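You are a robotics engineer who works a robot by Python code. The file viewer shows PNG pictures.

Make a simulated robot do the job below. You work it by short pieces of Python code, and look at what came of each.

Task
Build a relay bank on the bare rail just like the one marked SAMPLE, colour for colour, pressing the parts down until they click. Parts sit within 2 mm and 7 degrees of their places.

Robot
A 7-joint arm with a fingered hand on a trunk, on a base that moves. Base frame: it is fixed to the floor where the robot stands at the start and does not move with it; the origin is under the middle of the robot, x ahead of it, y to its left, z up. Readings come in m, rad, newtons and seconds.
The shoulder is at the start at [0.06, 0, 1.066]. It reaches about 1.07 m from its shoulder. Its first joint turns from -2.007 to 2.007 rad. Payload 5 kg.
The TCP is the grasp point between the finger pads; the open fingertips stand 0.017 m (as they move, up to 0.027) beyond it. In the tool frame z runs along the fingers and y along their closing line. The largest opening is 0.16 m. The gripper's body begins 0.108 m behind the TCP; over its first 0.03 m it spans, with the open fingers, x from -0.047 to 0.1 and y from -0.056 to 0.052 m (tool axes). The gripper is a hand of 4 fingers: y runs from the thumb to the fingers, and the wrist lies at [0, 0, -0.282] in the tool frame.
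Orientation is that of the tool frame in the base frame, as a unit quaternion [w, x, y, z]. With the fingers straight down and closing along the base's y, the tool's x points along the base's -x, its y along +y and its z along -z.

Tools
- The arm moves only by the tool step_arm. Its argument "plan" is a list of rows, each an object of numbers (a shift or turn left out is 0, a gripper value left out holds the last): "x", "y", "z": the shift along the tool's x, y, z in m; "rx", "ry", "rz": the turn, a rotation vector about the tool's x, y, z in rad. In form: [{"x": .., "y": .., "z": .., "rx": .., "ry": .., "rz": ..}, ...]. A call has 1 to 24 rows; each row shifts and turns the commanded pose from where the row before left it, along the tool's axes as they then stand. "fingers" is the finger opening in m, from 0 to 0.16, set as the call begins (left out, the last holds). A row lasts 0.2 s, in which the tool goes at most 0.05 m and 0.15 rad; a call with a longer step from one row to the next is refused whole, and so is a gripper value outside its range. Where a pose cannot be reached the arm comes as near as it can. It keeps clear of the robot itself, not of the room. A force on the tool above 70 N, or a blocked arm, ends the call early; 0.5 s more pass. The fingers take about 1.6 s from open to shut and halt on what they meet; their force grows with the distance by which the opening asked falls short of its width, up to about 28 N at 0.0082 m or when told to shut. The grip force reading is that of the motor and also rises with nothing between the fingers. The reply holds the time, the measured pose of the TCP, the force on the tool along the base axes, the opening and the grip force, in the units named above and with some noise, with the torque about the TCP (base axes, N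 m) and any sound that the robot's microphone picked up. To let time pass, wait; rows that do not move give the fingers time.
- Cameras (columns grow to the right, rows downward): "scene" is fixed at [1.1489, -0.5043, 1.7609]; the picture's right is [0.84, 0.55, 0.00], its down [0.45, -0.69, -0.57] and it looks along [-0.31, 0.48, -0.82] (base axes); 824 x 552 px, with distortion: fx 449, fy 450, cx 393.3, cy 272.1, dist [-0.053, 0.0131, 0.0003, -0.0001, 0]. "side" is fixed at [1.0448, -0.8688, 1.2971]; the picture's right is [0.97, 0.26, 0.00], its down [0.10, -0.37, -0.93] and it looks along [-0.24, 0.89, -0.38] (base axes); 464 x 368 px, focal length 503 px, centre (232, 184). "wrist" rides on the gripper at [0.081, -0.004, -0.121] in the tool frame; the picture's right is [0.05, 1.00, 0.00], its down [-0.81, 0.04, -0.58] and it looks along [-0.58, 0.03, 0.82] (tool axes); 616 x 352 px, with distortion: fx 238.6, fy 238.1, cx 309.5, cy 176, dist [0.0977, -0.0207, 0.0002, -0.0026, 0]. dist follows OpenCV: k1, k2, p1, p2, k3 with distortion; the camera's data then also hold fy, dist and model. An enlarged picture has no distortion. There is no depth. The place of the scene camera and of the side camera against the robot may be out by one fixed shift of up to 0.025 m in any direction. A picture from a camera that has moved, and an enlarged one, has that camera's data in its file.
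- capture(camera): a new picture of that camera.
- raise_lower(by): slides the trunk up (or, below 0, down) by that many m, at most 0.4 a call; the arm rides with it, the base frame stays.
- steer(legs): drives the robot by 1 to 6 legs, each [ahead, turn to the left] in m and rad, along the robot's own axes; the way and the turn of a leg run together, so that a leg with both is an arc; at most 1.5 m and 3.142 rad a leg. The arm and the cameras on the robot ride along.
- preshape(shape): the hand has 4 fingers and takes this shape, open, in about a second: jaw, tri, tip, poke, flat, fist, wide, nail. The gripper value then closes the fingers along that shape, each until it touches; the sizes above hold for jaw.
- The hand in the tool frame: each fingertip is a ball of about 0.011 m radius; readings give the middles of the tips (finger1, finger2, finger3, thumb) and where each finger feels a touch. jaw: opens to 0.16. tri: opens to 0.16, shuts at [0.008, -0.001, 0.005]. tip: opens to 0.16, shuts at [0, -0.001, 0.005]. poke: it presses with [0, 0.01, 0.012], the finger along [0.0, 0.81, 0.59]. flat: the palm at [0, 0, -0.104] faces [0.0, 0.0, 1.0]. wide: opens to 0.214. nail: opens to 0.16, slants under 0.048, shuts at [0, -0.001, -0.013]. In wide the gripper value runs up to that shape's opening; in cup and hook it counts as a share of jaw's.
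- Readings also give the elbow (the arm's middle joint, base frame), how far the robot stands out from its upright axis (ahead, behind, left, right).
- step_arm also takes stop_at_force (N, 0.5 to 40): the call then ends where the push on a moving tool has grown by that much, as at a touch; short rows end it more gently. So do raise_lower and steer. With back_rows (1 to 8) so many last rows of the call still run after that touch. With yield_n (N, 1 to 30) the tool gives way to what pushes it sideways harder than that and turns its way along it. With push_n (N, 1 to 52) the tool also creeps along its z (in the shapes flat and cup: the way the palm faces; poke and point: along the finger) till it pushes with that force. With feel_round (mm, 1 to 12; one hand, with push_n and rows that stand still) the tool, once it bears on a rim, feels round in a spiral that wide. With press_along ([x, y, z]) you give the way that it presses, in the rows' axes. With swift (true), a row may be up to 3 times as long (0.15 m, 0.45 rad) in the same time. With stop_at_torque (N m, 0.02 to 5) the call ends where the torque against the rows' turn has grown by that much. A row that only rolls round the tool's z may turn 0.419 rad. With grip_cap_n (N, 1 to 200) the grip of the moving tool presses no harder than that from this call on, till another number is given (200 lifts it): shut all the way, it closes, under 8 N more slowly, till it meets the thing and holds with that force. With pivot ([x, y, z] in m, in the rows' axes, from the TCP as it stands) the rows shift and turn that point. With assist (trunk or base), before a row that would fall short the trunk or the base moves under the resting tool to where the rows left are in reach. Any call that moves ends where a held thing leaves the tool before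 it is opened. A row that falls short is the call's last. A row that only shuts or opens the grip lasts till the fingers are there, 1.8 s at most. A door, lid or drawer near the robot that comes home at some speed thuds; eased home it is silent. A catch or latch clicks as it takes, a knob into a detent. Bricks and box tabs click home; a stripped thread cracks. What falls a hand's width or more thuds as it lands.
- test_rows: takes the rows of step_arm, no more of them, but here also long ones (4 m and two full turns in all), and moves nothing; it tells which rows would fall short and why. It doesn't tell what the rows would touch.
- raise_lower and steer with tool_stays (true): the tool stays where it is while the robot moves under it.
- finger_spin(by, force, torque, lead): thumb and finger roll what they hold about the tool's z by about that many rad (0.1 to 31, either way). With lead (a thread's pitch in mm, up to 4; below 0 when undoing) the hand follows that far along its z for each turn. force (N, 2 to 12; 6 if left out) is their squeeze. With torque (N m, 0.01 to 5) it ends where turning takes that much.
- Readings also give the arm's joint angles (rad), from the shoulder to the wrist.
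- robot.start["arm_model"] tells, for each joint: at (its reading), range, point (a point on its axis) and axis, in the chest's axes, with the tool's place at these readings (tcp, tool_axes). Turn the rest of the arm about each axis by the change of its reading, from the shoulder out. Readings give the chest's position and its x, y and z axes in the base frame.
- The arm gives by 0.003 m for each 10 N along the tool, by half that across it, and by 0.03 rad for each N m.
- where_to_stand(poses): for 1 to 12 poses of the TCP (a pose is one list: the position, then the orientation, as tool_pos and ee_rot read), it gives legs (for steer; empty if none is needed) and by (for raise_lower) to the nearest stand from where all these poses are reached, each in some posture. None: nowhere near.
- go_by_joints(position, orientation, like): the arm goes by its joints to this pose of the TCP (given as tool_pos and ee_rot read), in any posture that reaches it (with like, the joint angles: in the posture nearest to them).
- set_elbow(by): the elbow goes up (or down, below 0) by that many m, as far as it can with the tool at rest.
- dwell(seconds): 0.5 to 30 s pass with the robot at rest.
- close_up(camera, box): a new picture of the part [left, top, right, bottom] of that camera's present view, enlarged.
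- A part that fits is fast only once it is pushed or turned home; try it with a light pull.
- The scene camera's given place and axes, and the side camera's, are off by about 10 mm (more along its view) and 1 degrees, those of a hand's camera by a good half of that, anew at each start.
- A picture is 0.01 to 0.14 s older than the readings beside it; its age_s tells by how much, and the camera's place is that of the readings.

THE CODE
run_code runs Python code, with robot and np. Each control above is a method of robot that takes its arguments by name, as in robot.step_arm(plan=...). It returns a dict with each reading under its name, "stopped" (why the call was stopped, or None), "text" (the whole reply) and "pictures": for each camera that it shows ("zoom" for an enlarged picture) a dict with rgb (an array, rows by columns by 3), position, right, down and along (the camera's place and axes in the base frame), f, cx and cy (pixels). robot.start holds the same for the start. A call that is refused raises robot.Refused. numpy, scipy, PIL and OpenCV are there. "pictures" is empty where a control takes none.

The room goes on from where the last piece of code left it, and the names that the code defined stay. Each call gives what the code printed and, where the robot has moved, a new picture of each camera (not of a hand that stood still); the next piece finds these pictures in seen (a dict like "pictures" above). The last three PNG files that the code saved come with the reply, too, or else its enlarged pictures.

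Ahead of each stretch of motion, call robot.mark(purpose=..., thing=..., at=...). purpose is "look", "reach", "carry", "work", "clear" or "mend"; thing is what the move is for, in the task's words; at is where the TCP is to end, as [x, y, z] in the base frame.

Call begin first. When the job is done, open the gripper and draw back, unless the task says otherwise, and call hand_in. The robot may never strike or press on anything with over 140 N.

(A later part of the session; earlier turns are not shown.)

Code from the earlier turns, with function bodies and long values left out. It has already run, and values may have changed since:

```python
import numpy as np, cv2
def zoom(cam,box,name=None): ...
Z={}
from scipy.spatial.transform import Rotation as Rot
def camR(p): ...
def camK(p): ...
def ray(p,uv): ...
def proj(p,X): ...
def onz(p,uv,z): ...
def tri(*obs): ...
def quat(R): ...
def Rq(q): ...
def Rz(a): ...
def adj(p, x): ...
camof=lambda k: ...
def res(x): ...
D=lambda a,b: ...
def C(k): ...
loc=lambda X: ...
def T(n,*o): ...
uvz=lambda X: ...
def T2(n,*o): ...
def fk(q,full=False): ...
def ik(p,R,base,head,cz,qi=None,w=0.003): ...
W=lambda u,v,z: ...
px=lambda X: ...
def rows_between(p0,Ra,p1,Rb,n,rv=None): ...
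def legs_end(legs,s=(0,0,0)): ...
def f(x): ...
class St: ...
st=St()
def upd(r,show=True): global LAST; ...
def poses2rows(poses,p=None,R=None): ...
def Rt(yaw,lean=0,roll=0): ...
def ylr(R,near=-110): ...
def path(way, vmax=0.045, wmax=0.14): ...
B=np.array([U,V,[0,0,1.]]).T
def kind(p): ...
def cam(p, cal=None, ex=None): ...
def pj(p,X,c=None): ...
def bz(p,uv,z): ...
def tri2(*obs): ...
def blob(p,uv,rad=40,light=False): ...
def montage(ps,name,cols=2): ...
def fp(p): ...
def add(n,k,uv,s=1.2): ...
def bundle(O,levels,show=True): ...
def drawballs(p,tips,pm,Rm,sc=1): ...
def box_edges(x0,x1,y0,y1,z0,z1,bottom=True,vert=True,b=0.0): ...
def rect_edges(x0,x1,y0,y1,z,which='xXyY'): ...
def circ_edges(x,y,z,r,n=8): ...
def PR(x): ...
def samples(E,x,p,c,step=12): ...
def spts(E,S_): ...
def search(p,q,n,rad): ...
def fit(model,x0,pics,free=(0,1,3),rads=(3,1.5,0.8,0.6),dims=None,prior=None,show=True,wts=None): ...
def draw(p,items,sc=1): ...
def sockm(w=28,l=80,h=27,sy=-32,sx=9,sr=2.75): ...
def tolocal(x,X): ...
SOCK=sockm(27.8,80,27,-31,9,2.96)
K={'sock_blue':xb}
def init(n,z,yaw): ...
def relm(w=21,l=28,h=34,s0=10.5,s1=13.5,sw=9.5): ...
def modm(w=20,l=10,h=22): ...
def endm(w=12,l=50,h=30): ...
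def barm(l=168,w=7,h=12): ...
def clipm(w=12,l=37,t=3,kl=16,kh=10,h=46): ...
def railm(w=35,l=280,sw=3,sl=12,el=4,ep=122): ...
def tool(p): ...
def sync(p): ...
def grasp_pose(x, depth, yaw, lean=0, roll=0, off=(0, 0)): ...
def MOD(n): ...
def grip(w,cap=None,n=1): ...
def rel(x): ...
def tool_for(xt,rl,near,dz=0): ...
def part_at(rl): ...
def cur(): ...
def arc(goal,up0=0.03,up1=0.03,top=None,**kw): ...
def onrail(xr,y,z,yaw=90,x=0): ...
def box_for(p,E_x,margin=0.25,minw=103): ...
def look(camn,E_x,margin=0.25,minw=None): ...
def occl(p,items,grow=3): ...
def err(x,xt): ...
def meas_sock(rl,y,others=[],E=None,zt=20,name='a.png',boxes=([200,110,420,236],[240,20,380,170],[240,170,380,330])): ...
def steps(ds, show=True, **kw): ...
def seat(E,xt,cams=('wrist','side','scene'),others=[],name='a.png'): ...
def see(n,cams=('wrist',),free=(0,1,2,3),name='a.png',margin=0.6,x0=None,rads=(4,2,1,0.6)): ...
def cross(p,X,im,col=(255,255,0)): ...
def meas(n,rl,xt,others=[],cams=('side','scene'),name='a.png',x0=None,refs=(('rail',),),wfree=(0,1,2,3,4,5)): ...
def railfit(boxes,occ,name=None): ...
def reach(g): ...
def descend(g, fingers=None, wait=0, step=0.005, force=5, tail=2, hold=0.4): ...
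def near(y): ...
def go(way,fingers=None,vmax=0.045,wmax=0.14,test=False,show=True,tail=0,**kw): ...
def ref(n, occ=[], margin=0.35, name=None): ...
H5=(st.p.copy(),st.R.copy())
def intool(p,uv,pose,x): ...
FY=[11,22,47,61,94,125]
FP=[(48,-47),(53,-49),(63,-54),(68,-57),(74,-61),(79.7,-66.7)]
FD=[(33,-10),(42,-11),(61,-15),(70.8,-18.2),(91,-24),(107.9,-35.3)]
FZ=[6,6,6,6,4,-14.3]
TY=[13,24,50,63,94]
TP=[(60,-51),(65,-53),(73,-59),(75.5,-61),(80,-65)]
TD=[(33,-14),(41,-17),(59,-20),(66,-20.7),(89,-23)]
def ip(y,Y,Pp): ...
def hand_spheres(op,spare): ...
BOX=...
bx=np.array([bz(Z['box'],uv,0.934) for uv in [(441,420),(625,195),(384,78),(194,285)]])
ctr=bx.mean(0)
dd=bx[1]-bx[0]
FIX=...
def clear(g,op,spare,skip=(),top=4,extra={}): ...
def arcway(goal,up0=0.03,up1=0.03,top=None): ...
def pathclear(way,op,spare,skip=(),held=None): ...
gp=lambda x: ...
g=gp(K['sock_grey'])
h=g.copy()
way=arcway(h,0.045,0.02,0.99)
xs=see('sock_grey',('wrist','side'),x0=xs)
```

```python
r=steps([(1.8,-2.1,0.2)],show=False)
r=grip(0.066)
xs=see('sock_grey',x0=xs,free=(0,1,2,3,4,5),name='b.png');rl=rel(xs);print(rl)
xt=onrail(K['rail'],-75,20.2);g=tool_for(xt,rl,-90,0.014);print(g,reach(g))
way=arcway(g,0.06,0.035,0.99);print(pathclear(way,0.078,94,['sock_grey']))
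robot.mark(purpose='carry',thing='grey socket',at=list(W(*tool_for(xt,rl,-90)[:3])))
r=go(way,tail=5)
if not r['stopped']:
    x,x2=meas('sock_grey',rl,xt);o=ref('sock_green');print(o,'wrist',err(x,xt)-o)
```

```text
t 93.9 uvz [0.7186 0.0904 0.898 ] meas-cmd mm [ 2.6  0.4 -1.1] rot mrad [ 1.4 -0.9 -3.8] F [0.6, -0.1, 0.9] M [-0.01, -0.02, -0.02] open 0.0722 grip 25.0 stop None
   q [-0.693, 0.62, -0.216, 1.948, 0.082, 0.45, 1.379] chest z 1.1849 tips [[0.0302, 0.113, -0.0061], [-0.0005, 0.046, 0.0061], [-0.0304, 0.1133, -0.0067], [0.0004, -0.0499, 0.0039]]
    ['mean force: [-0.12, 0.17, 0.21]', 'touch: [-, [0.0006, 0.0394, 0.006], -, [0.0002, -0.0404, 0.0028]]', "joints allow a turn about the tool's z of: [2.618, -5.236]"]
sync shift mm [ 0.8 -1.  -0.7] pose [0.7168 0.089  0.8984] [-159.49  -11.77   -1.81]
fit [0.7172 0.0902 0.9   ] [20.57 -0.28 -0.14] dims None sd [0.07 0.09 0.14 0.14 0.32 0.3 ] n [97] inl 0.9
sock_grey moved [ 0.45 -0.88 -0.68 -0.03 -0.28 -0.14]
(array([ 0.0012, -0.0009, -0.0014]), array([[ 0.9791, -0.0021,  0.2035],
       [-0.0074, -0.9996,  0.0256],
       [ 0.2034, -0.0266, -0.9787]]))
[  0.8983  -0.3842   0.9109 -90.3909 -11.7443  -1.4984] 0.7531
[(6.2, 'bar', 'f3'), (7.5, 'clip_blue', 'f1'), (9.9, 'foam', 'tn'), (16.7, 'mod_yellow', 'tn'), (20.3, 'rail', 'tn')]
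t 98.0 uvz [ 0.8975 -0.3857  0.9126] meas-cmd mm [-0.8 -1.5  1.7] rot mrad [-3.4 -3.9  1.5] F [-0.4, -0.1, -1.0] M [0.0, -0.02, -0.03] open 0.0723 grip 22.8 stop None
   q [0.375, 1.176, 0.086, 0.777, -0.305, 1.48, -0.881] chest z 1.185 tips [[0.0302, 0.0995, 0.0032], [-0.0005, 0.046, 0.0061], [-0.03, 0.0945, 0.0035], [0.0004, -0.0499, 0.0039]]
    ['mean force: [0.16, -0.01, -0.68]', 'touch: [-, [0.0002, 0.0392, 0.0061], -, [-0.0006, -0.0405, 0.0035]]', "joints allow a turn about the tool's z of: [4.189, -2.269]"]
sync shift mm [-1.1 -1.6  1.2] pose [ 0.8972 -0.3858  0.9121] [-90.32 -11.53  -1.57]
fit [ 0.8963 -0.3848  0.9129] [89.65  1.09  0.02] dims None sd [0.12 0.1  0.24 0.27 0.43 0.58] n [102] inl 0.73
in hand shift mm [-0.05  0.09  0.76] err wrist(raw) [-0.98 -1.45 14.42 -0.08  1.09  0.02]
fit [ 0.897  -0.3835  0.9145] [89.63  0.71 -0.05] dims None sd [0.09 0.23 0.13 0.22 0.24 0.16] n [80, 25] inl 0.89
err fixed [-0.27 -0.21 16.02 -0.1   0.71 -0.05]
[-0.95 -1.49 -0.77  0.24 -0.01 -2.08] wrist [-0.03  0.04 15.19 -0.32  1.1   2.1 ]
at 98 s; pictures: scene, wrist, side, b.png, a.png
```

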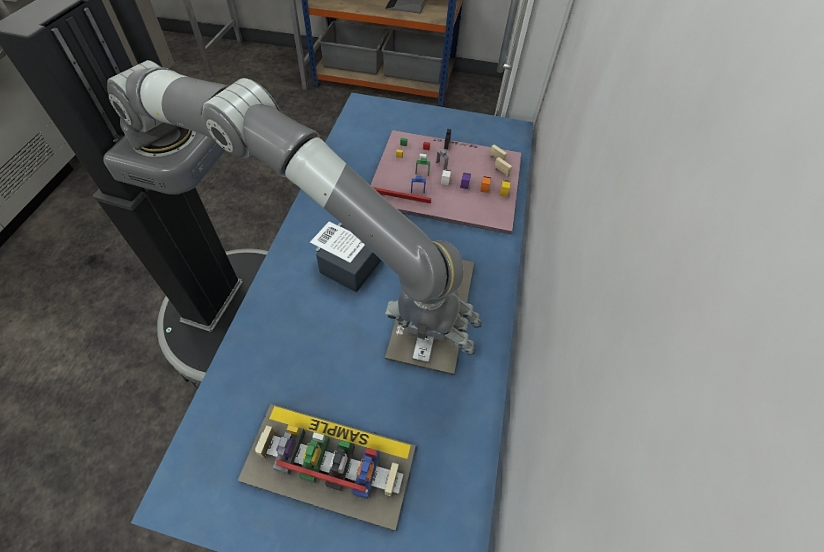

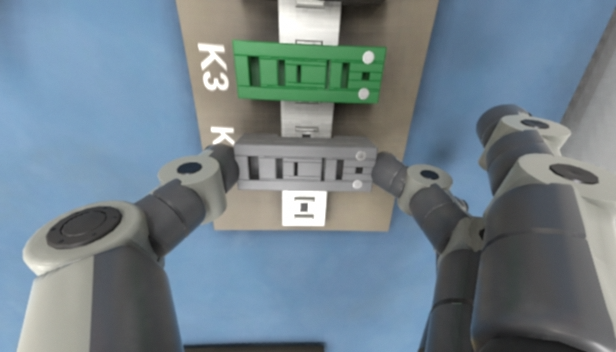

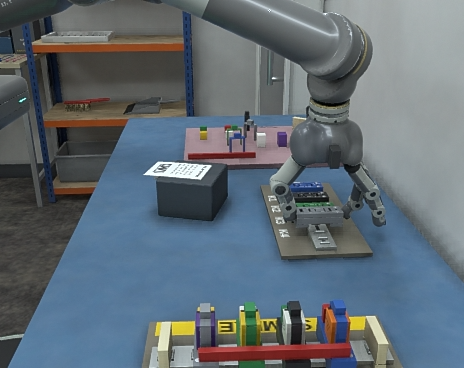

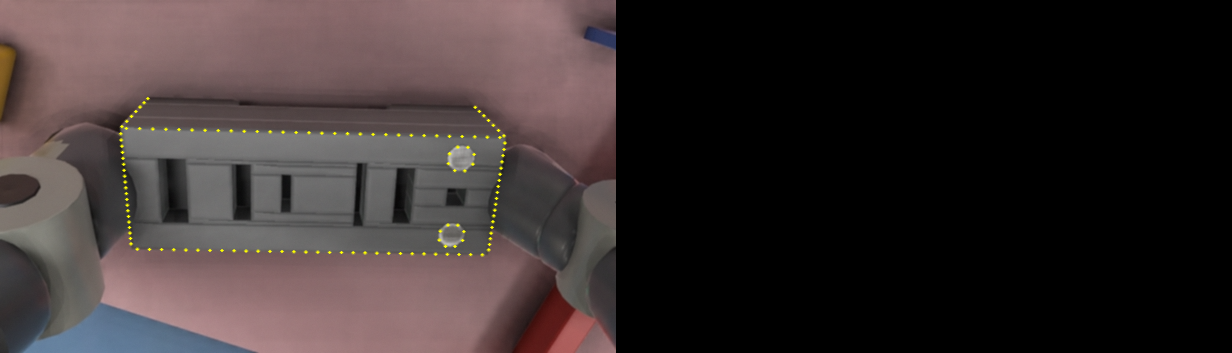

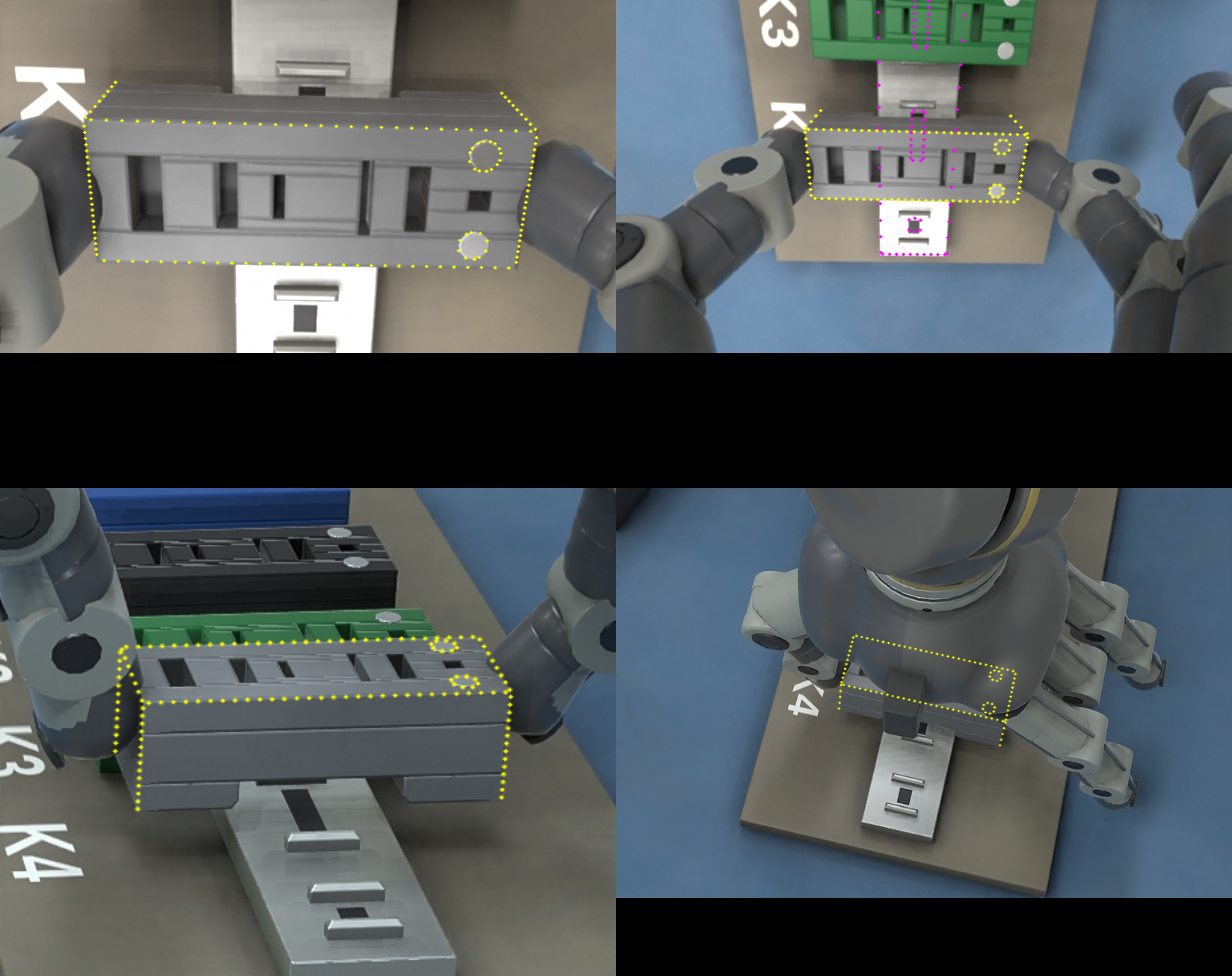

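```python
robot.mark(purpose='work',thing='grey socket',at=list(W(*tool_for(xt,rl,-90)[:3])))
r=steps([(0.2,0,-3.5),(0,0,-3.5),(0,0,0)],show=False)
x,x2=meas('sock_grey',rl,xt);e=err(x2,xt)
assert abs(e[0])<1.3 and abs(e[1])<1.5
r=steps([(-e[0]+0.2,-e[1]-0.2,-1),(0,0,-2)]+[(-0.15,0.1,-2.5)]*12,stop_at_force=30)
xs=seat(SOCK,xt)
if 'snap' in r['text']:
    r=steps([(0,0,2)]*3+[(0,0,0)]*2)
    xs=seat(SOCK,xt);K['sock_grey']=xs;K['sock_grey'][3:]=[K['rail'][3]+90,0,0]
```

```text
sync shift mm [0.7 2.9 0. ] pose [ 0.8981 -0.3829  0.9051] [-90.25 -11.54  -1.56]
fit [ 0.8972 -0.3818  0.9061] [89.71  0.94 -0.04] dims None sd [0.09 0.07 0.14 0.17 0.36 0.38] n [103] inl 0.76
in hand shift mm [0.12 0.07 0.58] err wrist(raw) [-0.12  1.49  7.62 -0.02  0.94 -0.04]
fit [ 0.8969 -0.3824  0.9072] [89.76  0.56  0.1 ] dims None sd [0.1  0.23 0.14 0.23 0.25 0.16] n [79, 25] inl 0.91
err fixed [-0.39  0.93  8.68  0.03  0.56  0.1 ]
t 102.1 uvz [ 0.8994 -0.3861  0.8934] meas-cmd mm [ 2.5 -3.2 21.3] rot mrad [-1.8 -0.4 -1.7] F [-2.7, 0.0, 5.4] M [0.05, 0.01, 0.02] open 0.087 grip 28.4 stop stopped in row 14: the force on the tool changed by as much as was asked; the commanded pose now lies on the row's line, as far along as the tool got
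   q [0.374, 1.21, 0.084, 0.759, -0.298, 1.461, -0.876] chest z 1.1847 tips [[0.0304, 0.0951, 0.004], [-0.0005, 0.046, 0.0061], [-0.03, 0.0945, 0.0035], [0.0003, -0.0508, 0.0039]]
    ['touch: [-, [0.0004, 0.0387, 0.0052], -, [0.0, -0.0406, 0.0041]]', "joints allow a turn about the tool's z of: [4.189, -2.269]", 'heard: snap', "stopped in row 14: the force on the tool changed by as much as was asked; the commanded pose now lies on the row's line, as far along as the tool got"]
sync shift mm [0.5 0.5 0.6] pose [ 0.8999 -0.3856  0.894 ] [-90.3  -11.54  -1.62]
fit [ 0.8981 -0.3844  0.8977] [89.84 -0.05 -0.64] dims None sd [0.08 0.07 0.14 0.17 0.36 0.41] n [105] inl 0.73
fit [ 0.8979 -0.3836  0.8988] [90.2   1.16  0.15] dims None sd [0.09 0.29 0.16 0.34 0.25 0.2 ] n [80, 19] inl 0.94
seat err fixed [ 0.62 -0.25  0.27  0.47  1.16  0.15]
t 103.1 uvz [ 0.9001 -0.3866  0.8951] meas-cmd mm [ 0.2 -1.  -4.9] rot mrad [-0.6 -0.9  0.4] F [-1.9, -1.5, -3.3] M [0.04, -0.05, 0.0] open 0.0869 grip 28.3 stop None
   q [0.374, 1.206, 0.086, 0.763, -0.298, 1.459, -0.876] chest z 1.1849 tips [[0.0304, 0.0951, 0.004], [0.0008, 0.0447, 0.0055], [-0.03, 0.0945, 0.0035], [0.0003, -0.0508, 0.0039]]
    ['mean force: [-2.03, -1.73, -3.08]', 'touch: [-, [0.0003, 0.0378, 0.0061], -, [0.0002, -0.042, 0.0036]]', "joints allow a turn about the tool's z of: [4.189, -2.269]"]
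sync shift mm [-0.9  0.2 -4.4] pose [ 0.899  -0.3854  0.8956] [-90.24 -11.47  -1.68]
fit [ 0.897  -0.3843  0.8983] [89.86  0.11 -0.6 ] dims None sd [0.09 0.07 0.14 0.18 0.39 0.44] n [104] inl 0.68
fit [ 0.8979 -0.3835  0.8988] [90.23  1.17  0.18] dims None sd [0.09 0.28 0.16 0.32 0.25 0.19] n [80, 21] inl 0.9
seat err fixed [ 0.6  -0.21  0.26  0.5   1.17  0.18]
at 103 s; pictures: scene, wrist, side, a.png
```

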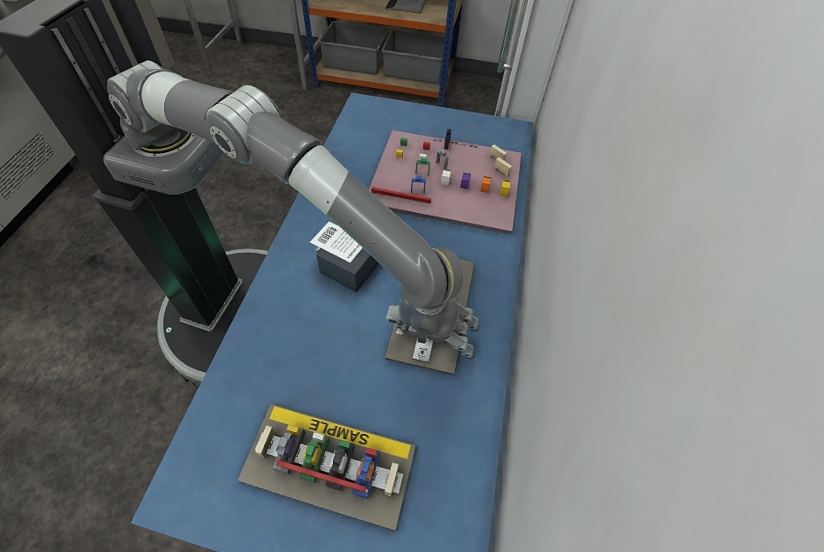

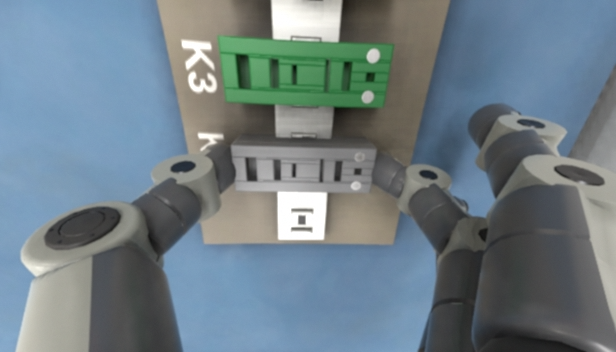

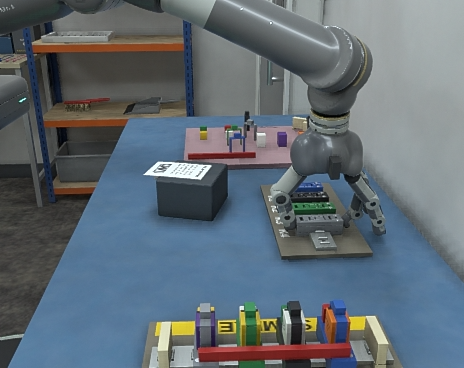

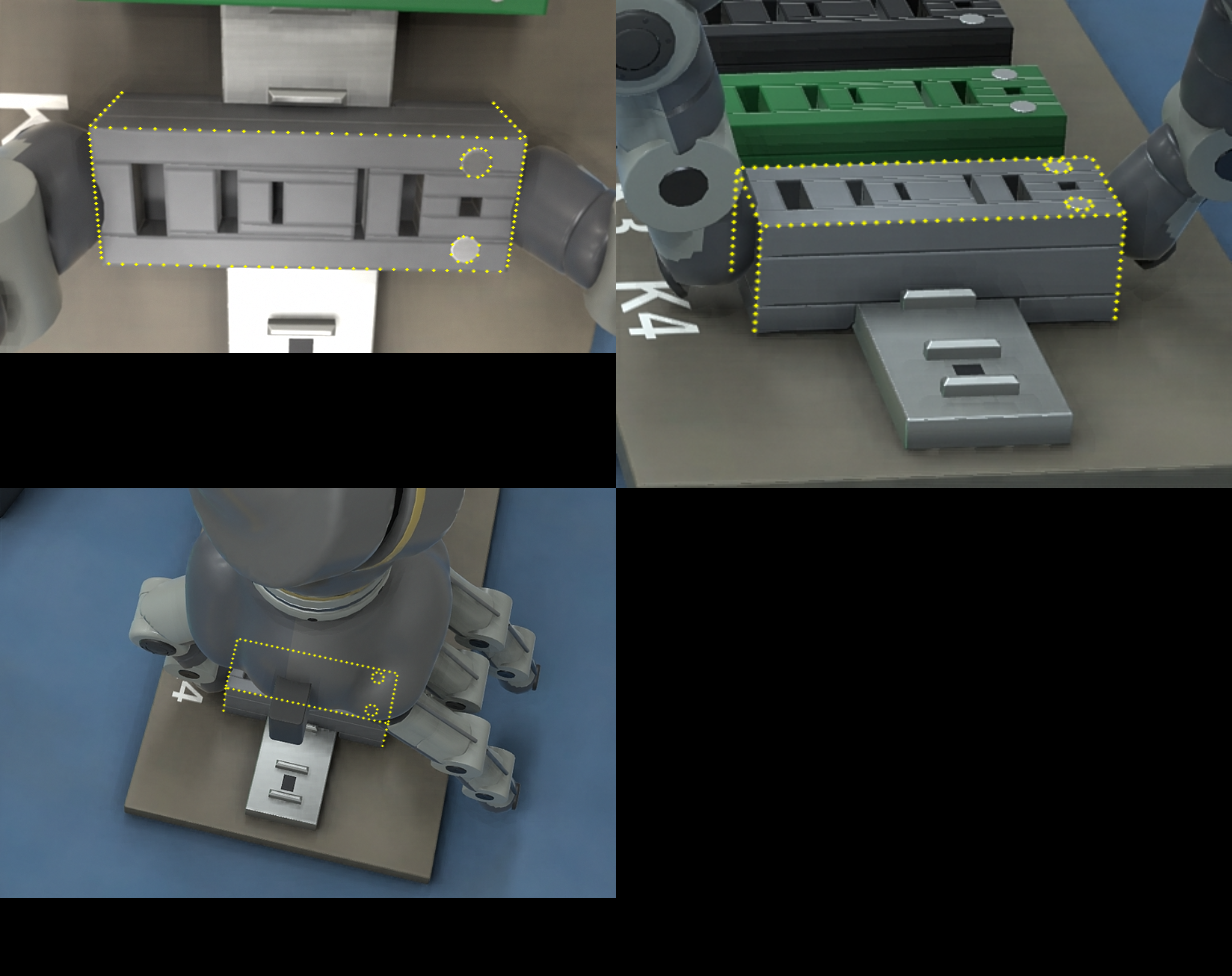

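```python
def release(op,n=1,dz=-1):
    r=steps([(0,0,dz)]+[(0,0,0)]*n,fingers=op,show=False)
    p=robot.capture(camera='wrist')['pictures']['wrist'];sync(p);return r
gp=lambda x:np.array(grasp_pose(x,0.008,x[3],26,0))
for n in ('end1','end2'):
    g=gp(K[n]);print(n,g,reach(g),'\n',clear(g,.064,125,[n]),'\n',clear(g,.046,90,[n]))
for y in (-121.8,121.8):
    xt=onrail(K['rail'],y,29.5);g=np.array(grasp_pose(xt,0.008,-90,26,0));print(g,reach(g),clear(g,.046,90),clear(g,.064,125))
robot.mark(purpose='clear',thing='grey socket',at=list(st.p+[0,0,0.045]))
release(0.096)
g=gp(K['end2']);h=g.copy();h[2]+=0.04
way=arcway(h,0.045,0.0,0.99);print(pathclear(way,0.08,125),go(way,test=True))
robot.mark(purpose='reach',thing='end stop',at=list(W(*g[:3])))
r=go(way,tail=4,fingers=0.066)
xe=see('end2',('wrist','side','scene'))
```

```text
end1 [ 0.9848  0.2307  0.9076 53.3894 26.      0.    ] 0.7563 
 [(4.2, 'end2', 't'), (14.6, 'foam', 'tn'), (15.0, 'clip_black', 'f1'), (25.4, 'table', 'tn')] 
 [(4.1, 'end2', 't'), (6.4, 'foam', 'f1'), (17.2, 'table', 'f1'), (39.4, 'clip_black', 'f1')]
end2 [ 1.004   0.1788  0.9074 54.2768 26.      0.    ] 0.7593 
 [(13.7, 'end1', 'f2'), (14.4, 'foam', 'tn'), (20.7, 'rel_yellow', 't'), (21.9, 'wall', 't')] 
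 [(6.1, 'foam', 'f1'), (10.8, 'end1', 'f3'), (16.9, 'table', 'f1'), (21.8, 'rel_yellow', 't')]
[  0.8983  -0.4279   0.9043 -90.      26.       0.    ] 0.7162 [(12.9, 'rail', 'f1'), (13.8, 'table', 'f1'), (16.6, 'sock_grey', 't'), (48.7, 'sock_green', 'f1')] [(14.8, 'rail', 'tn'), (18.1, 'sock_grey', 't'), (22.1, 'table', 'tn'), (48.6, 'wall', 'f1n')]
[  0.8994  -0.1843   0.9043 -90.      26.       0.    ] 0.7006 [(12.9, 'rail', 'f1'), (13.8, 'table', 'f1'), (21.1, 'sock_blue', 'tn'), (67.2, 'sock_black', 'f3')] [(14.8, 'rail', 'tn'), (21.3, 'sock_blue', 't'), (22.1, 'table', 'tn'), (47.4, 'wall', 'f1n')]
sync shift mm [-0.1 -0.6  3.6] pose [ 0.8989 -0.386   0.8982] [-90.32 -11.43  -1.67]
[(-0.6, 'sock_grey', 't'), (13.4, 'rail', 'tn'), (20.5, 'wall', 't'), (20.7, 'table', 'tn'), (26.1, 'end1', 'f2n')] every row is in reach
fingertips at the last pose, as now bent (base frame): [[0.794, 0.5, 0.93], [0.846, 0.513, 0.942], [0.81, 0.551, 0.957], [0.946, 0.482, 0.943]]
t 109.5 uvz [1.0056 0.1791 0.9486] meas-cmd mm [1.6 0.3 1.2] rot mrad [ 5.   0.2 -2.3] F [0.8, 0.2, 0.2] M [-0.03, 0.0, 0.02] open 0.0655 grip 0.0 stop None
   q [-0.164, 1.26, 0.614, 0.693, -0.63, 1.063, -2.445] chest z 1.185 tips [[0.0297, 0.1229, -0.0132], [0.0001, 0.0424, 0.0067], [-0.0307, 0.1252, -0.0149], [-0.0003, -0.0462, 0.0037]]
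    ['mean force: [0.21, 0.27, 0.11]', "joints allow a turn about the tool's z of: [5.934, -0.524]"]
sync shift mm [1.7 1.5 0.8] pose [1.0057 0.1803 0.9482] [54.2  26.1  -0.19]
fit [1.0081 0.1797 0.9105] [54.42  0.    0.  ] dims None sd [0.08 0.13 0.14 0.14] n [112] inl 0.88
end2 moved [ 1.85 -0.15 -0.44  0.14  0.    0.  ]
at 110 s; pictures: scene, wrist, side, a.png
```

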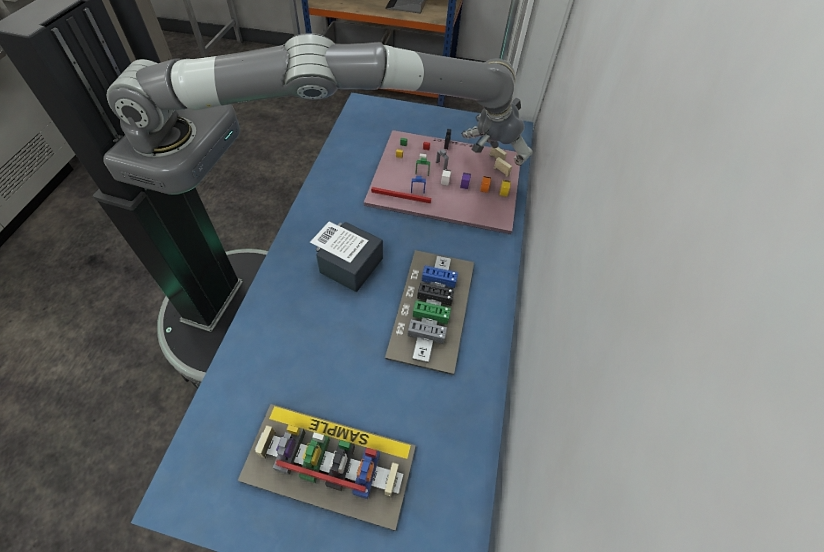

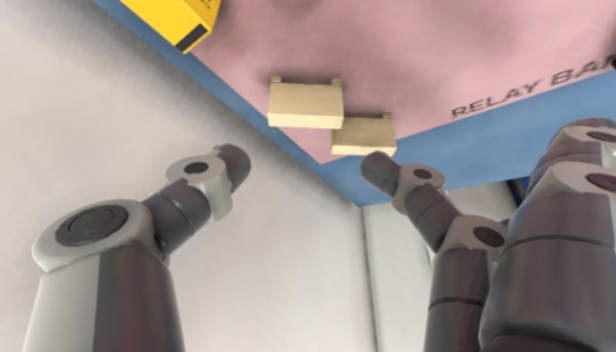

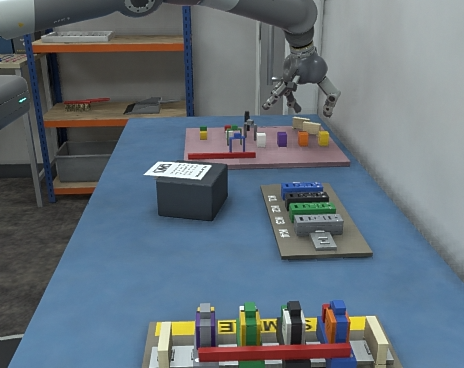

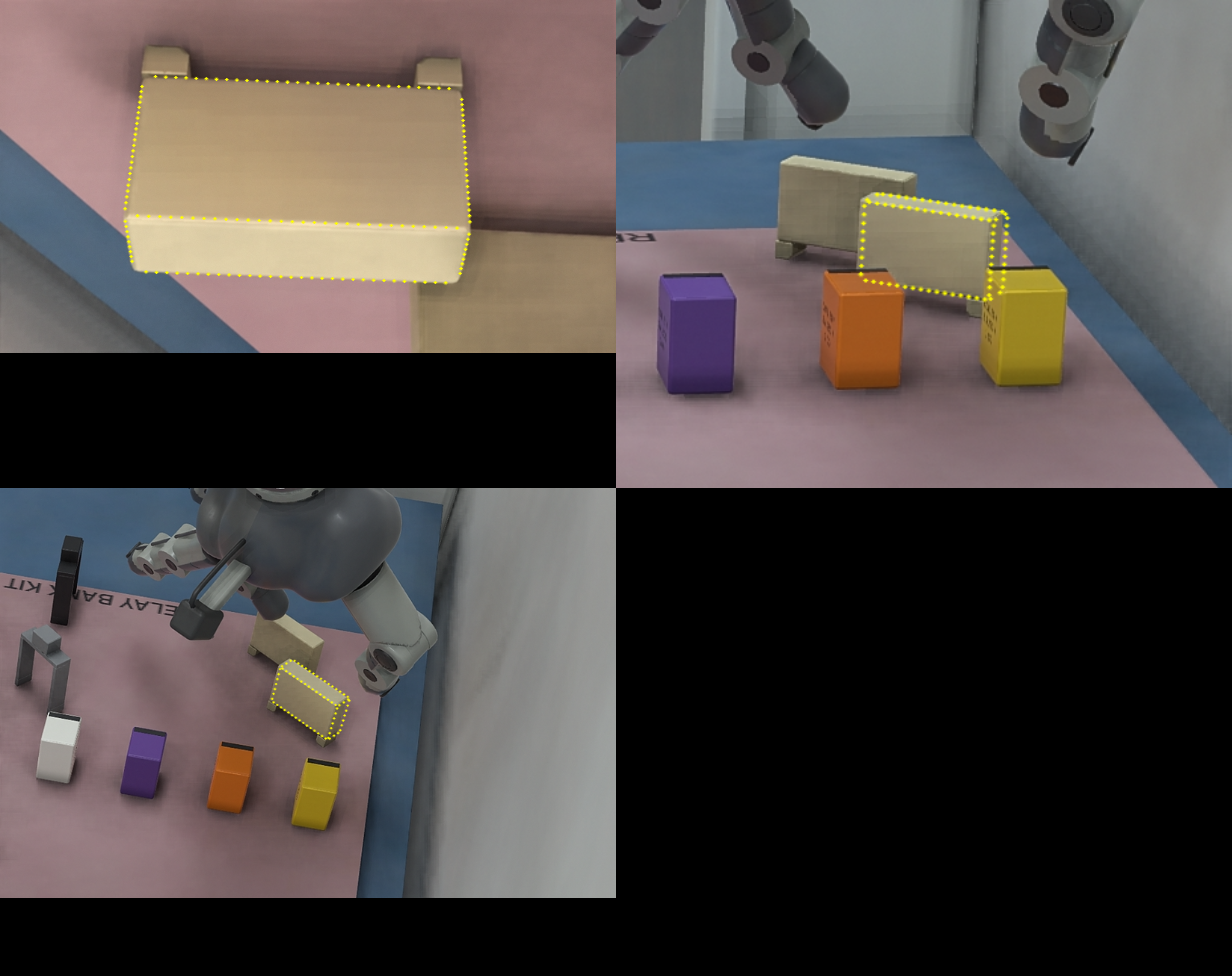

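```python
r=descend(gp(xe),0.064)
xe=see('end2',('wrist','side'),x0=xe);d=gp(xe)-cur();print(np.round(d,4))
```

```text
t 111.9 uvz [1.0055 0.177  0.9065] meas-cmd mm [-0.4 -1.6 -0.5] rot mrad [ 5.   0.2 -4.7] F [0.2, -0.4, 0.0] M [-0.01, 0.0, -0.02] open 0.0643 grip 0.0 stop None
   q [-0.159, 1.312, 0.613, 0.702, -0.621, 0.995, -2.436] chest z 1.185 tips [[0.0297, 0.1229, -0.0132], [0.0003, 0.042, 0.0066], [-0.0307, 0.1252, -0.0149], [-0.0005, -0.0452, 0.0039]]
    ['mean force: [0.12, 0.14, -0.35]', "joints allow a turn about the tool's z of: [5.934, -0.524]"]
sync shift mm [-2.3  1.3 -0.3] pose [1.0036 0.1799 0.9067] [54.14 26.16 -0.12]
fit [1.0066 0.181  0.9112] [54.44  0.    0.  ] dims None sd [0.07 0.09 0.07 0.19] n [114] inl 0.9
end2 moved [-1.52  1.31  0.77  0.02  0.    0.  ]
[ 0.0008  0.      0.001   0.2998 -0.1563  0.1231]
at 112 s; pictures: scene, wrist, side, a.png
```

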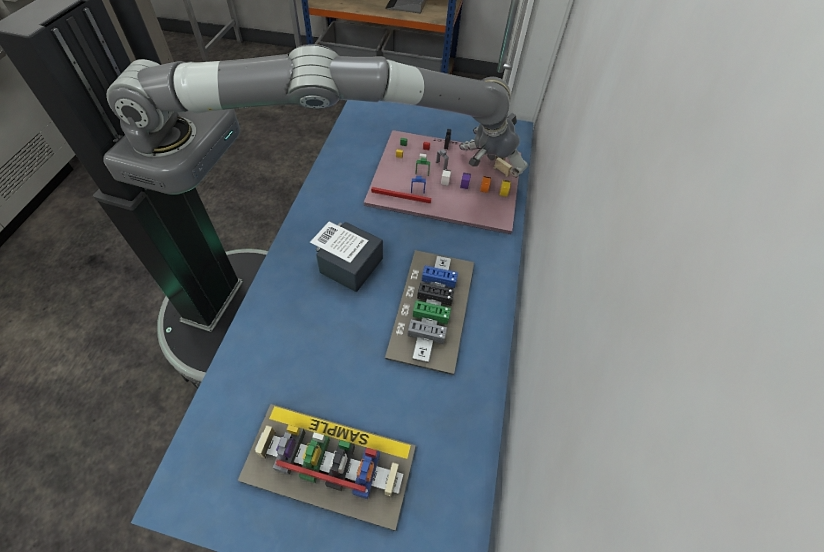

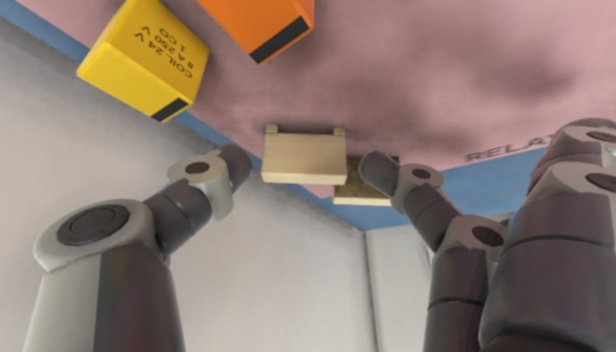

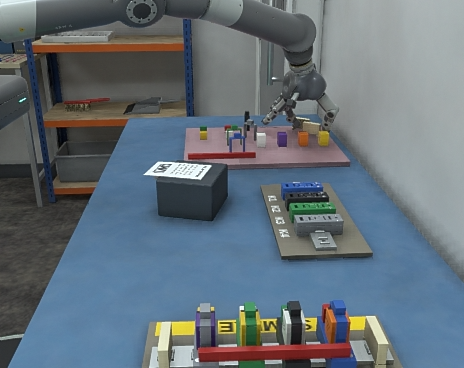

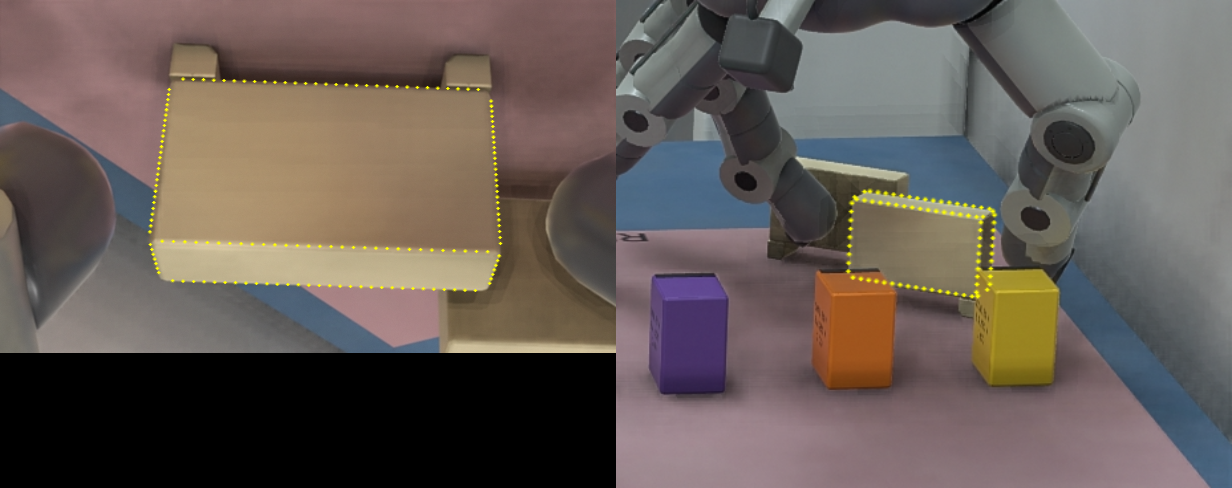

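```python
r=steps([(0.7,0.2,0),(0,0,0),(0,0,0)],fingers=0.036)
xe=see('end2',('wrist','side'),x0=xe,free=(0,1,2,3,4,5),name='b.png');rl=rel(xe);print(rl)
xt=onrail(K['rail'],-121.8,29.3,-90);g=tool_for(xt,rl,-90,0.014);print(g,reach(g))
way=arcway(g,0.045,0.03,0.985);print(pathclear(way,0.046,90,['end2']),go(way,test=True))
robot.mark(purpose='carry',thing='end stop',at=list(W(*tool_for(xt,rl,-90)[:3])))
r=go(way,tail=5)
if not r['stopped']:
    x,x2=meas('end2',rl,xt);o=ref('sock_grey');print(o,'wrist',err(x,xt)-o)
```

```text
t 113.6 uvz [1.0069 0.1786 0.9059] meas-cmd mm [ 2.6 -1.5 -0.8] rot mrad [ 1.8 -0.9 -0.8] F [-0.1, 0.4, -0.3] M [0.0, 0.0, 0.02] open 0.0458 grip 28.1 stop None
   q [-0.162, 1.318, 0.611, 0.689, -0.623, 1.002, -2.44] chest z 1.185 tips [[0.0299, 0.1028, 0.0007], [0.0002, 0.0314, 0.0061], [-0.0301, 0.1028, 0.0013], [0.0008, -0.0353, 0.0027]]
    ['mean force: [0.05, 0.47, -0.15]', 'touch: [-, [-0.0002, 0.0241, 0.0064], -, [0.0002, -0.0262, 0.0032]]', "joints allow a turn about the tool's z of: [5.934, -0.524]"]
sync shift mm [ 0.4 -2.  -0.6] pose [1.0047 0.1781 0.9061] [54.19 26.13 -0.11]
fit [1.0068 0.1788 0.9118] [54.31  0.32 -0.08] dims None sd [0.13 0.22 0.11 0.5  0.31 0.26] n [112] inl 0.85
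end2 moved [ 0.19 -2.29  0.6  -0.13  0.32 -0.08]
(array([-0.0041, -0.0012, -0.0044]), array([[-0.9001,  0.001 , -0.4356],
       [ 0.0012,  1.    , -0.0003],
       [ 0.4356, -0.0008, -0.9001]]))
[  0.8983  -0.4283   0.9158 -90.3315  25.8242   0.0214] 0.717
[(10.8, 'foam', 'f1'), (11.6, 'end1', 'f3'), (21.6, 'table', 'f1'), (22.4, 'rail', 'f1'), (22.7, 'sock_grey', 't')] every row is in reach
fingertips at the last pose, as now bent (base frame): [[1.08, -0.055, 0.903], [1.021, -0.105, 0.912], [1.097, -0.106, 0.93], [0.958, -0.125, 0.915]]
t 119.6 uvz [ 0.9004 -0.4296  0.9173] meas-cmd mm [ 2.1 -1.3  1.5] rot mrad [-2.6 -4.8  0.4] F [0.2, 0.0, 0.0] M [-0.02, -0.01, -0.02] open 0.0454 grip 27.8 stop None
   q [-0.016, 1.101, -0.363, 1.026, -0.449, 1.107, -0.429] chest z 1.185 tips [[0.03, 0.1029, 0.0003], [0.0002, 0.0314, 0.0061], [-0.0304, 0.0981, 0.0026], [0.0008, -0.0353, 0.0027]]
    ['mean force: [0.24, -0.26, -0.21]', 'touch: [-, [-0.0003, 0.0241, 0.006], -, [-0.0002, -0.0257, 0.0024]]', "joints allow a turn about the tool's z of: [4.189, -2.793]"]
sync shift mm [2.2 0.6 1.9] pose [ 0.9005 -0.4277  0.9177] [-90.53  25.94  -0.12]
fit [ 0.899  -0.4321  0.9227] [-89.82   3.5   -0.39] dims None sd [0.09 0.19 0.09 0.5  0.27 0.24] n [124] inl 0.82
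in hand shift mm [-1.97 -0.14  1.91] err wrist(raw) [ 1.95 -1.95 15.05  0.45  3.5  -0.39]
fit [ 0.8996 -0.4314  0.9234] [-90.3    1.69  -0.24] dims None sd [0.11 0.11 0.08 0.3  0.29 0.25] n [62, 41] inl 0.91
err fixed [ 2.5  -1.3  15.81 -0.03  1.69 -0.24]
[-0.39 -0.01 -0.54 -0.14 -0.69 -0.02] wrist [ 2.34 -1.94 15.59  0.59  4.19 -0.37]
at 120 s; pictures: scene, wrist, side, b.png, a.png
```

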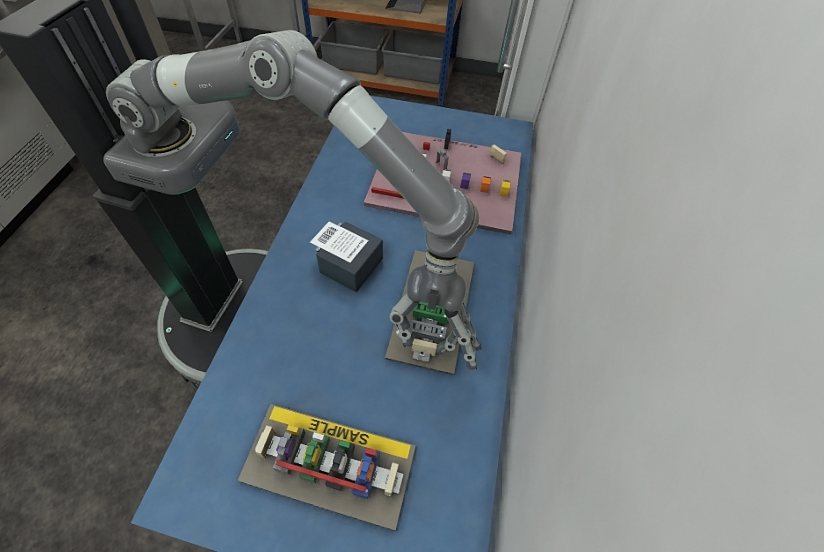

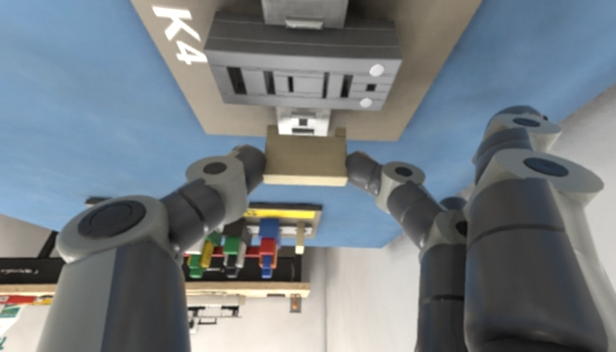

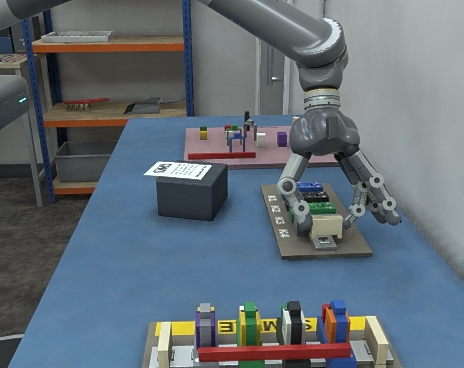

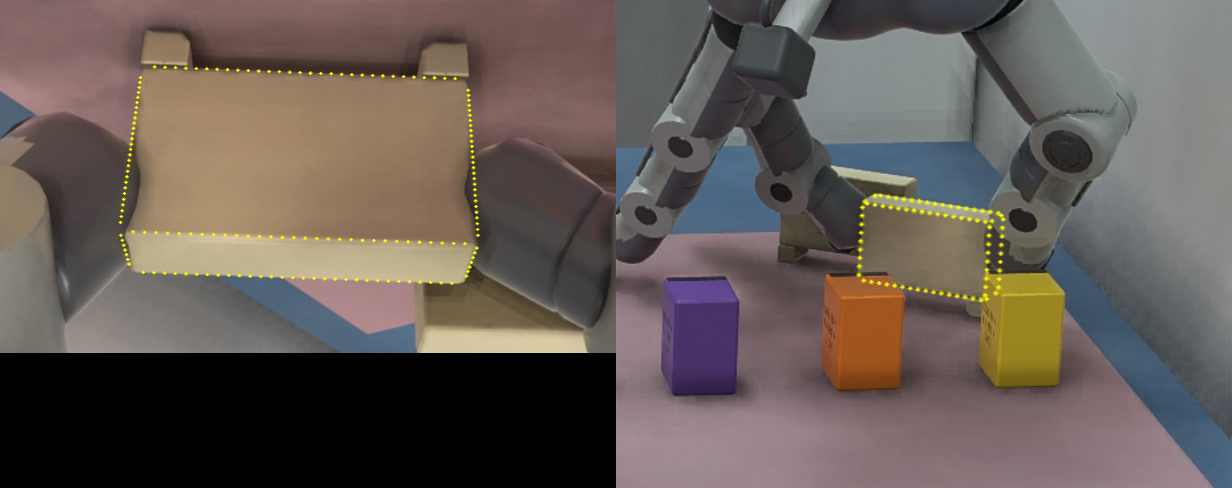

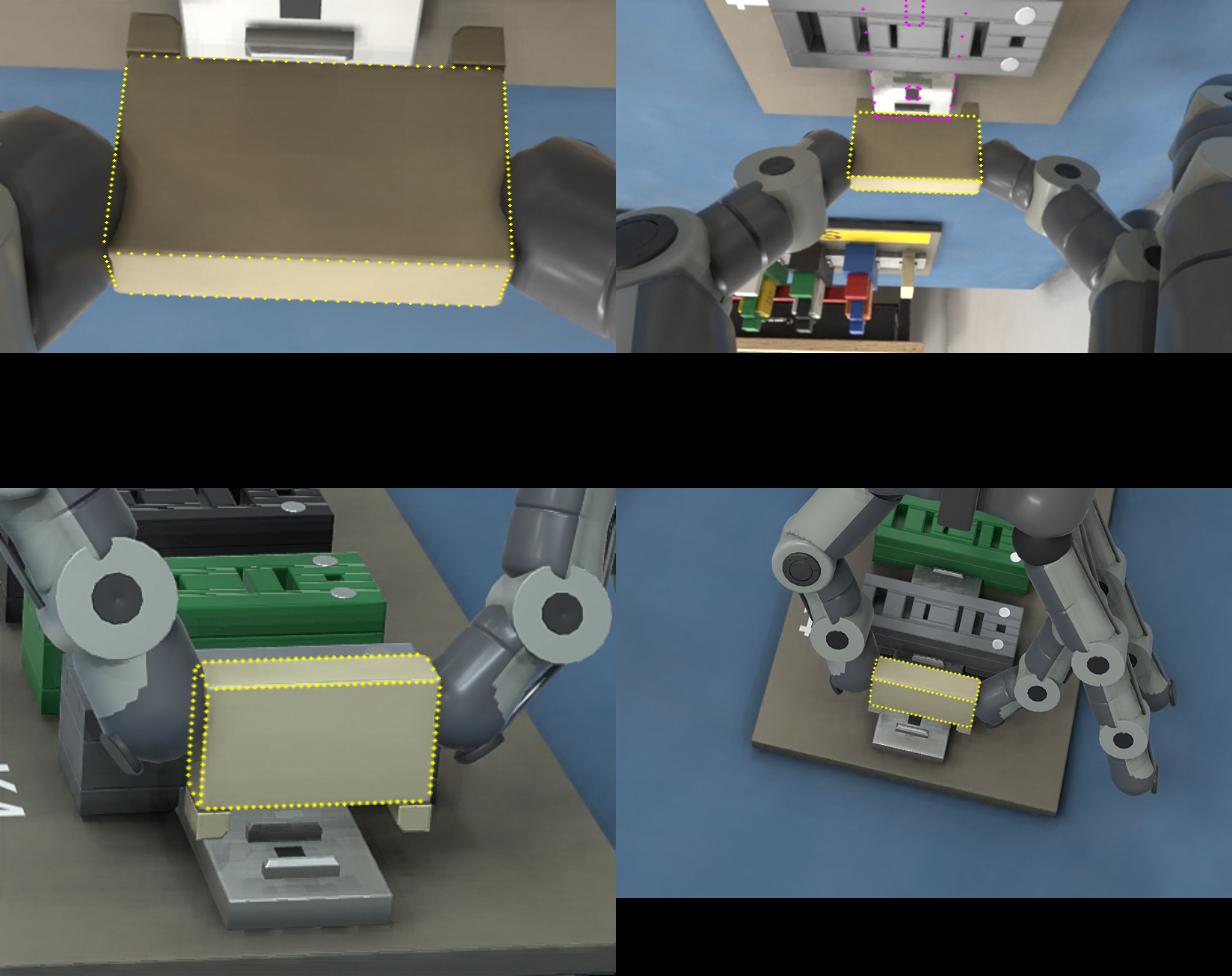

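```python
def handfix(refs,occ=[],show=True):
    # correction of the hand camera's read pose, from parts whose places are known
    f0=robot.capture(camera='wrist')['pictures']['wrist'];E=[];c=np.mean([K[n][:3] for n in refs],0);ps=[]
    for n in refs:
        k=K[n];R=PR(k);t=(np.array(k[:3])-c)*1000
        E+=[(R@np.array(a,float)+t,R@np.array(b,float)+t,R@np.array(n1,float),R@np.array(n2,float),bv) for a,b,n1,n2,bv in MOD(n)]
        ps.append(occl(zoom('wrist',box_for(f0,[(MOD(n),k)],0.3)),occ))
    x=fit(E,np.r_[c,0,0,0],ps,free=(0,1,2,3,4,5),rads=(3.5,2,1,0.6),prior={0:(c[0],0.002),1:(c[1],0.002),2:(c[2],0.0015),3:(0,0.2),4:(0,0.2),5:(0,0.2)},show=False)
    R=PR(x);o=cam(f0)[1];o2=R.T@(o-x[:3])+c
    if show: print('handfix',err(x,np.r_[c,0,0,0]))
    return np.r_[Rot.from_matrix(R.T).as_rotvec(),o2-o],f0
def joint(n,x0,xt,refs,cams=('side','scene'),name='a.png',model=None,dims=None,occ=[],rads=(2.5,1.2,0.7,0.5),wts=None,margin=0.35,prior=None):
    E=MOD(n);ex,f0=handfix(refs,[(E,x0)]+occ);f0['ex']=ex
    p=zoom('wrist',box_for(f0,[(E,x0)],margin));p['ex']=ex
    a,b=tool(f0);Rx=B@Rot.from_rotvec(ex[:3]).as_matrix()@B.T;o=B@cam(f0,ex=np.zeros(6))[1]
    st.p=Rx@(a-o)+o+B@ex[3:];st.R=Rx@b
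    ps=[p]+[look(c,[(E,x0)],0.5) for c in cams];ps=[occl(q,occ) if occ and i else q for i,q in enumerate(ps)]
    out=fit(model or E,x0,ps,free=(0,1,2,3,4,5),rads=rads,dims=dims,wts=wts or [0.6]+[1]*len(cams),prior=prior)
    x=out[0] if dims else out
    if dims: E=model(*out[1])
    print('joint err',err(x,xt));montage([draw(q,[(E,x)]) for q in ps],name);return out
def endm(w=12,l=50,h=30,f=7,g=18): 
    return box_edges(-w/2,w/2,-l/2,l/2,-h,0,b=1.0)+[e for s in (1,-1) for e in box_edges(-w/2,w/2,min(s*g,s*l/2),max(s*g,s*l/2),-h-f,-h,b=0.3) if max(e[0][2],e[1][2])<-h-1 or e[0][2]!=e[1][2]]
x,d=joint('end2',x2,xt,['sock_grey'],model=endm,dims=(12.3,49.5,29.3,7,18))
```

```text
handfix [-0.42  0.03 -0.51 -0.09 -0.71 -0.08]
fit [ 0.8997 -0.4311  0.9232] [-90.34   2.01  -0.02] dims [12.04 49.43 29.43  6.64 18.06] sd [0.05 0.07 0.05 0.16 0.25 0.11 0.13 0.07 0.1  0.09 0.11] n [145, 69, 47] inl 0.86
joint err [ 2.61 -1.   15.56 -0.07  2.01 -0.02]
at 120 s; pictures: a.png
```

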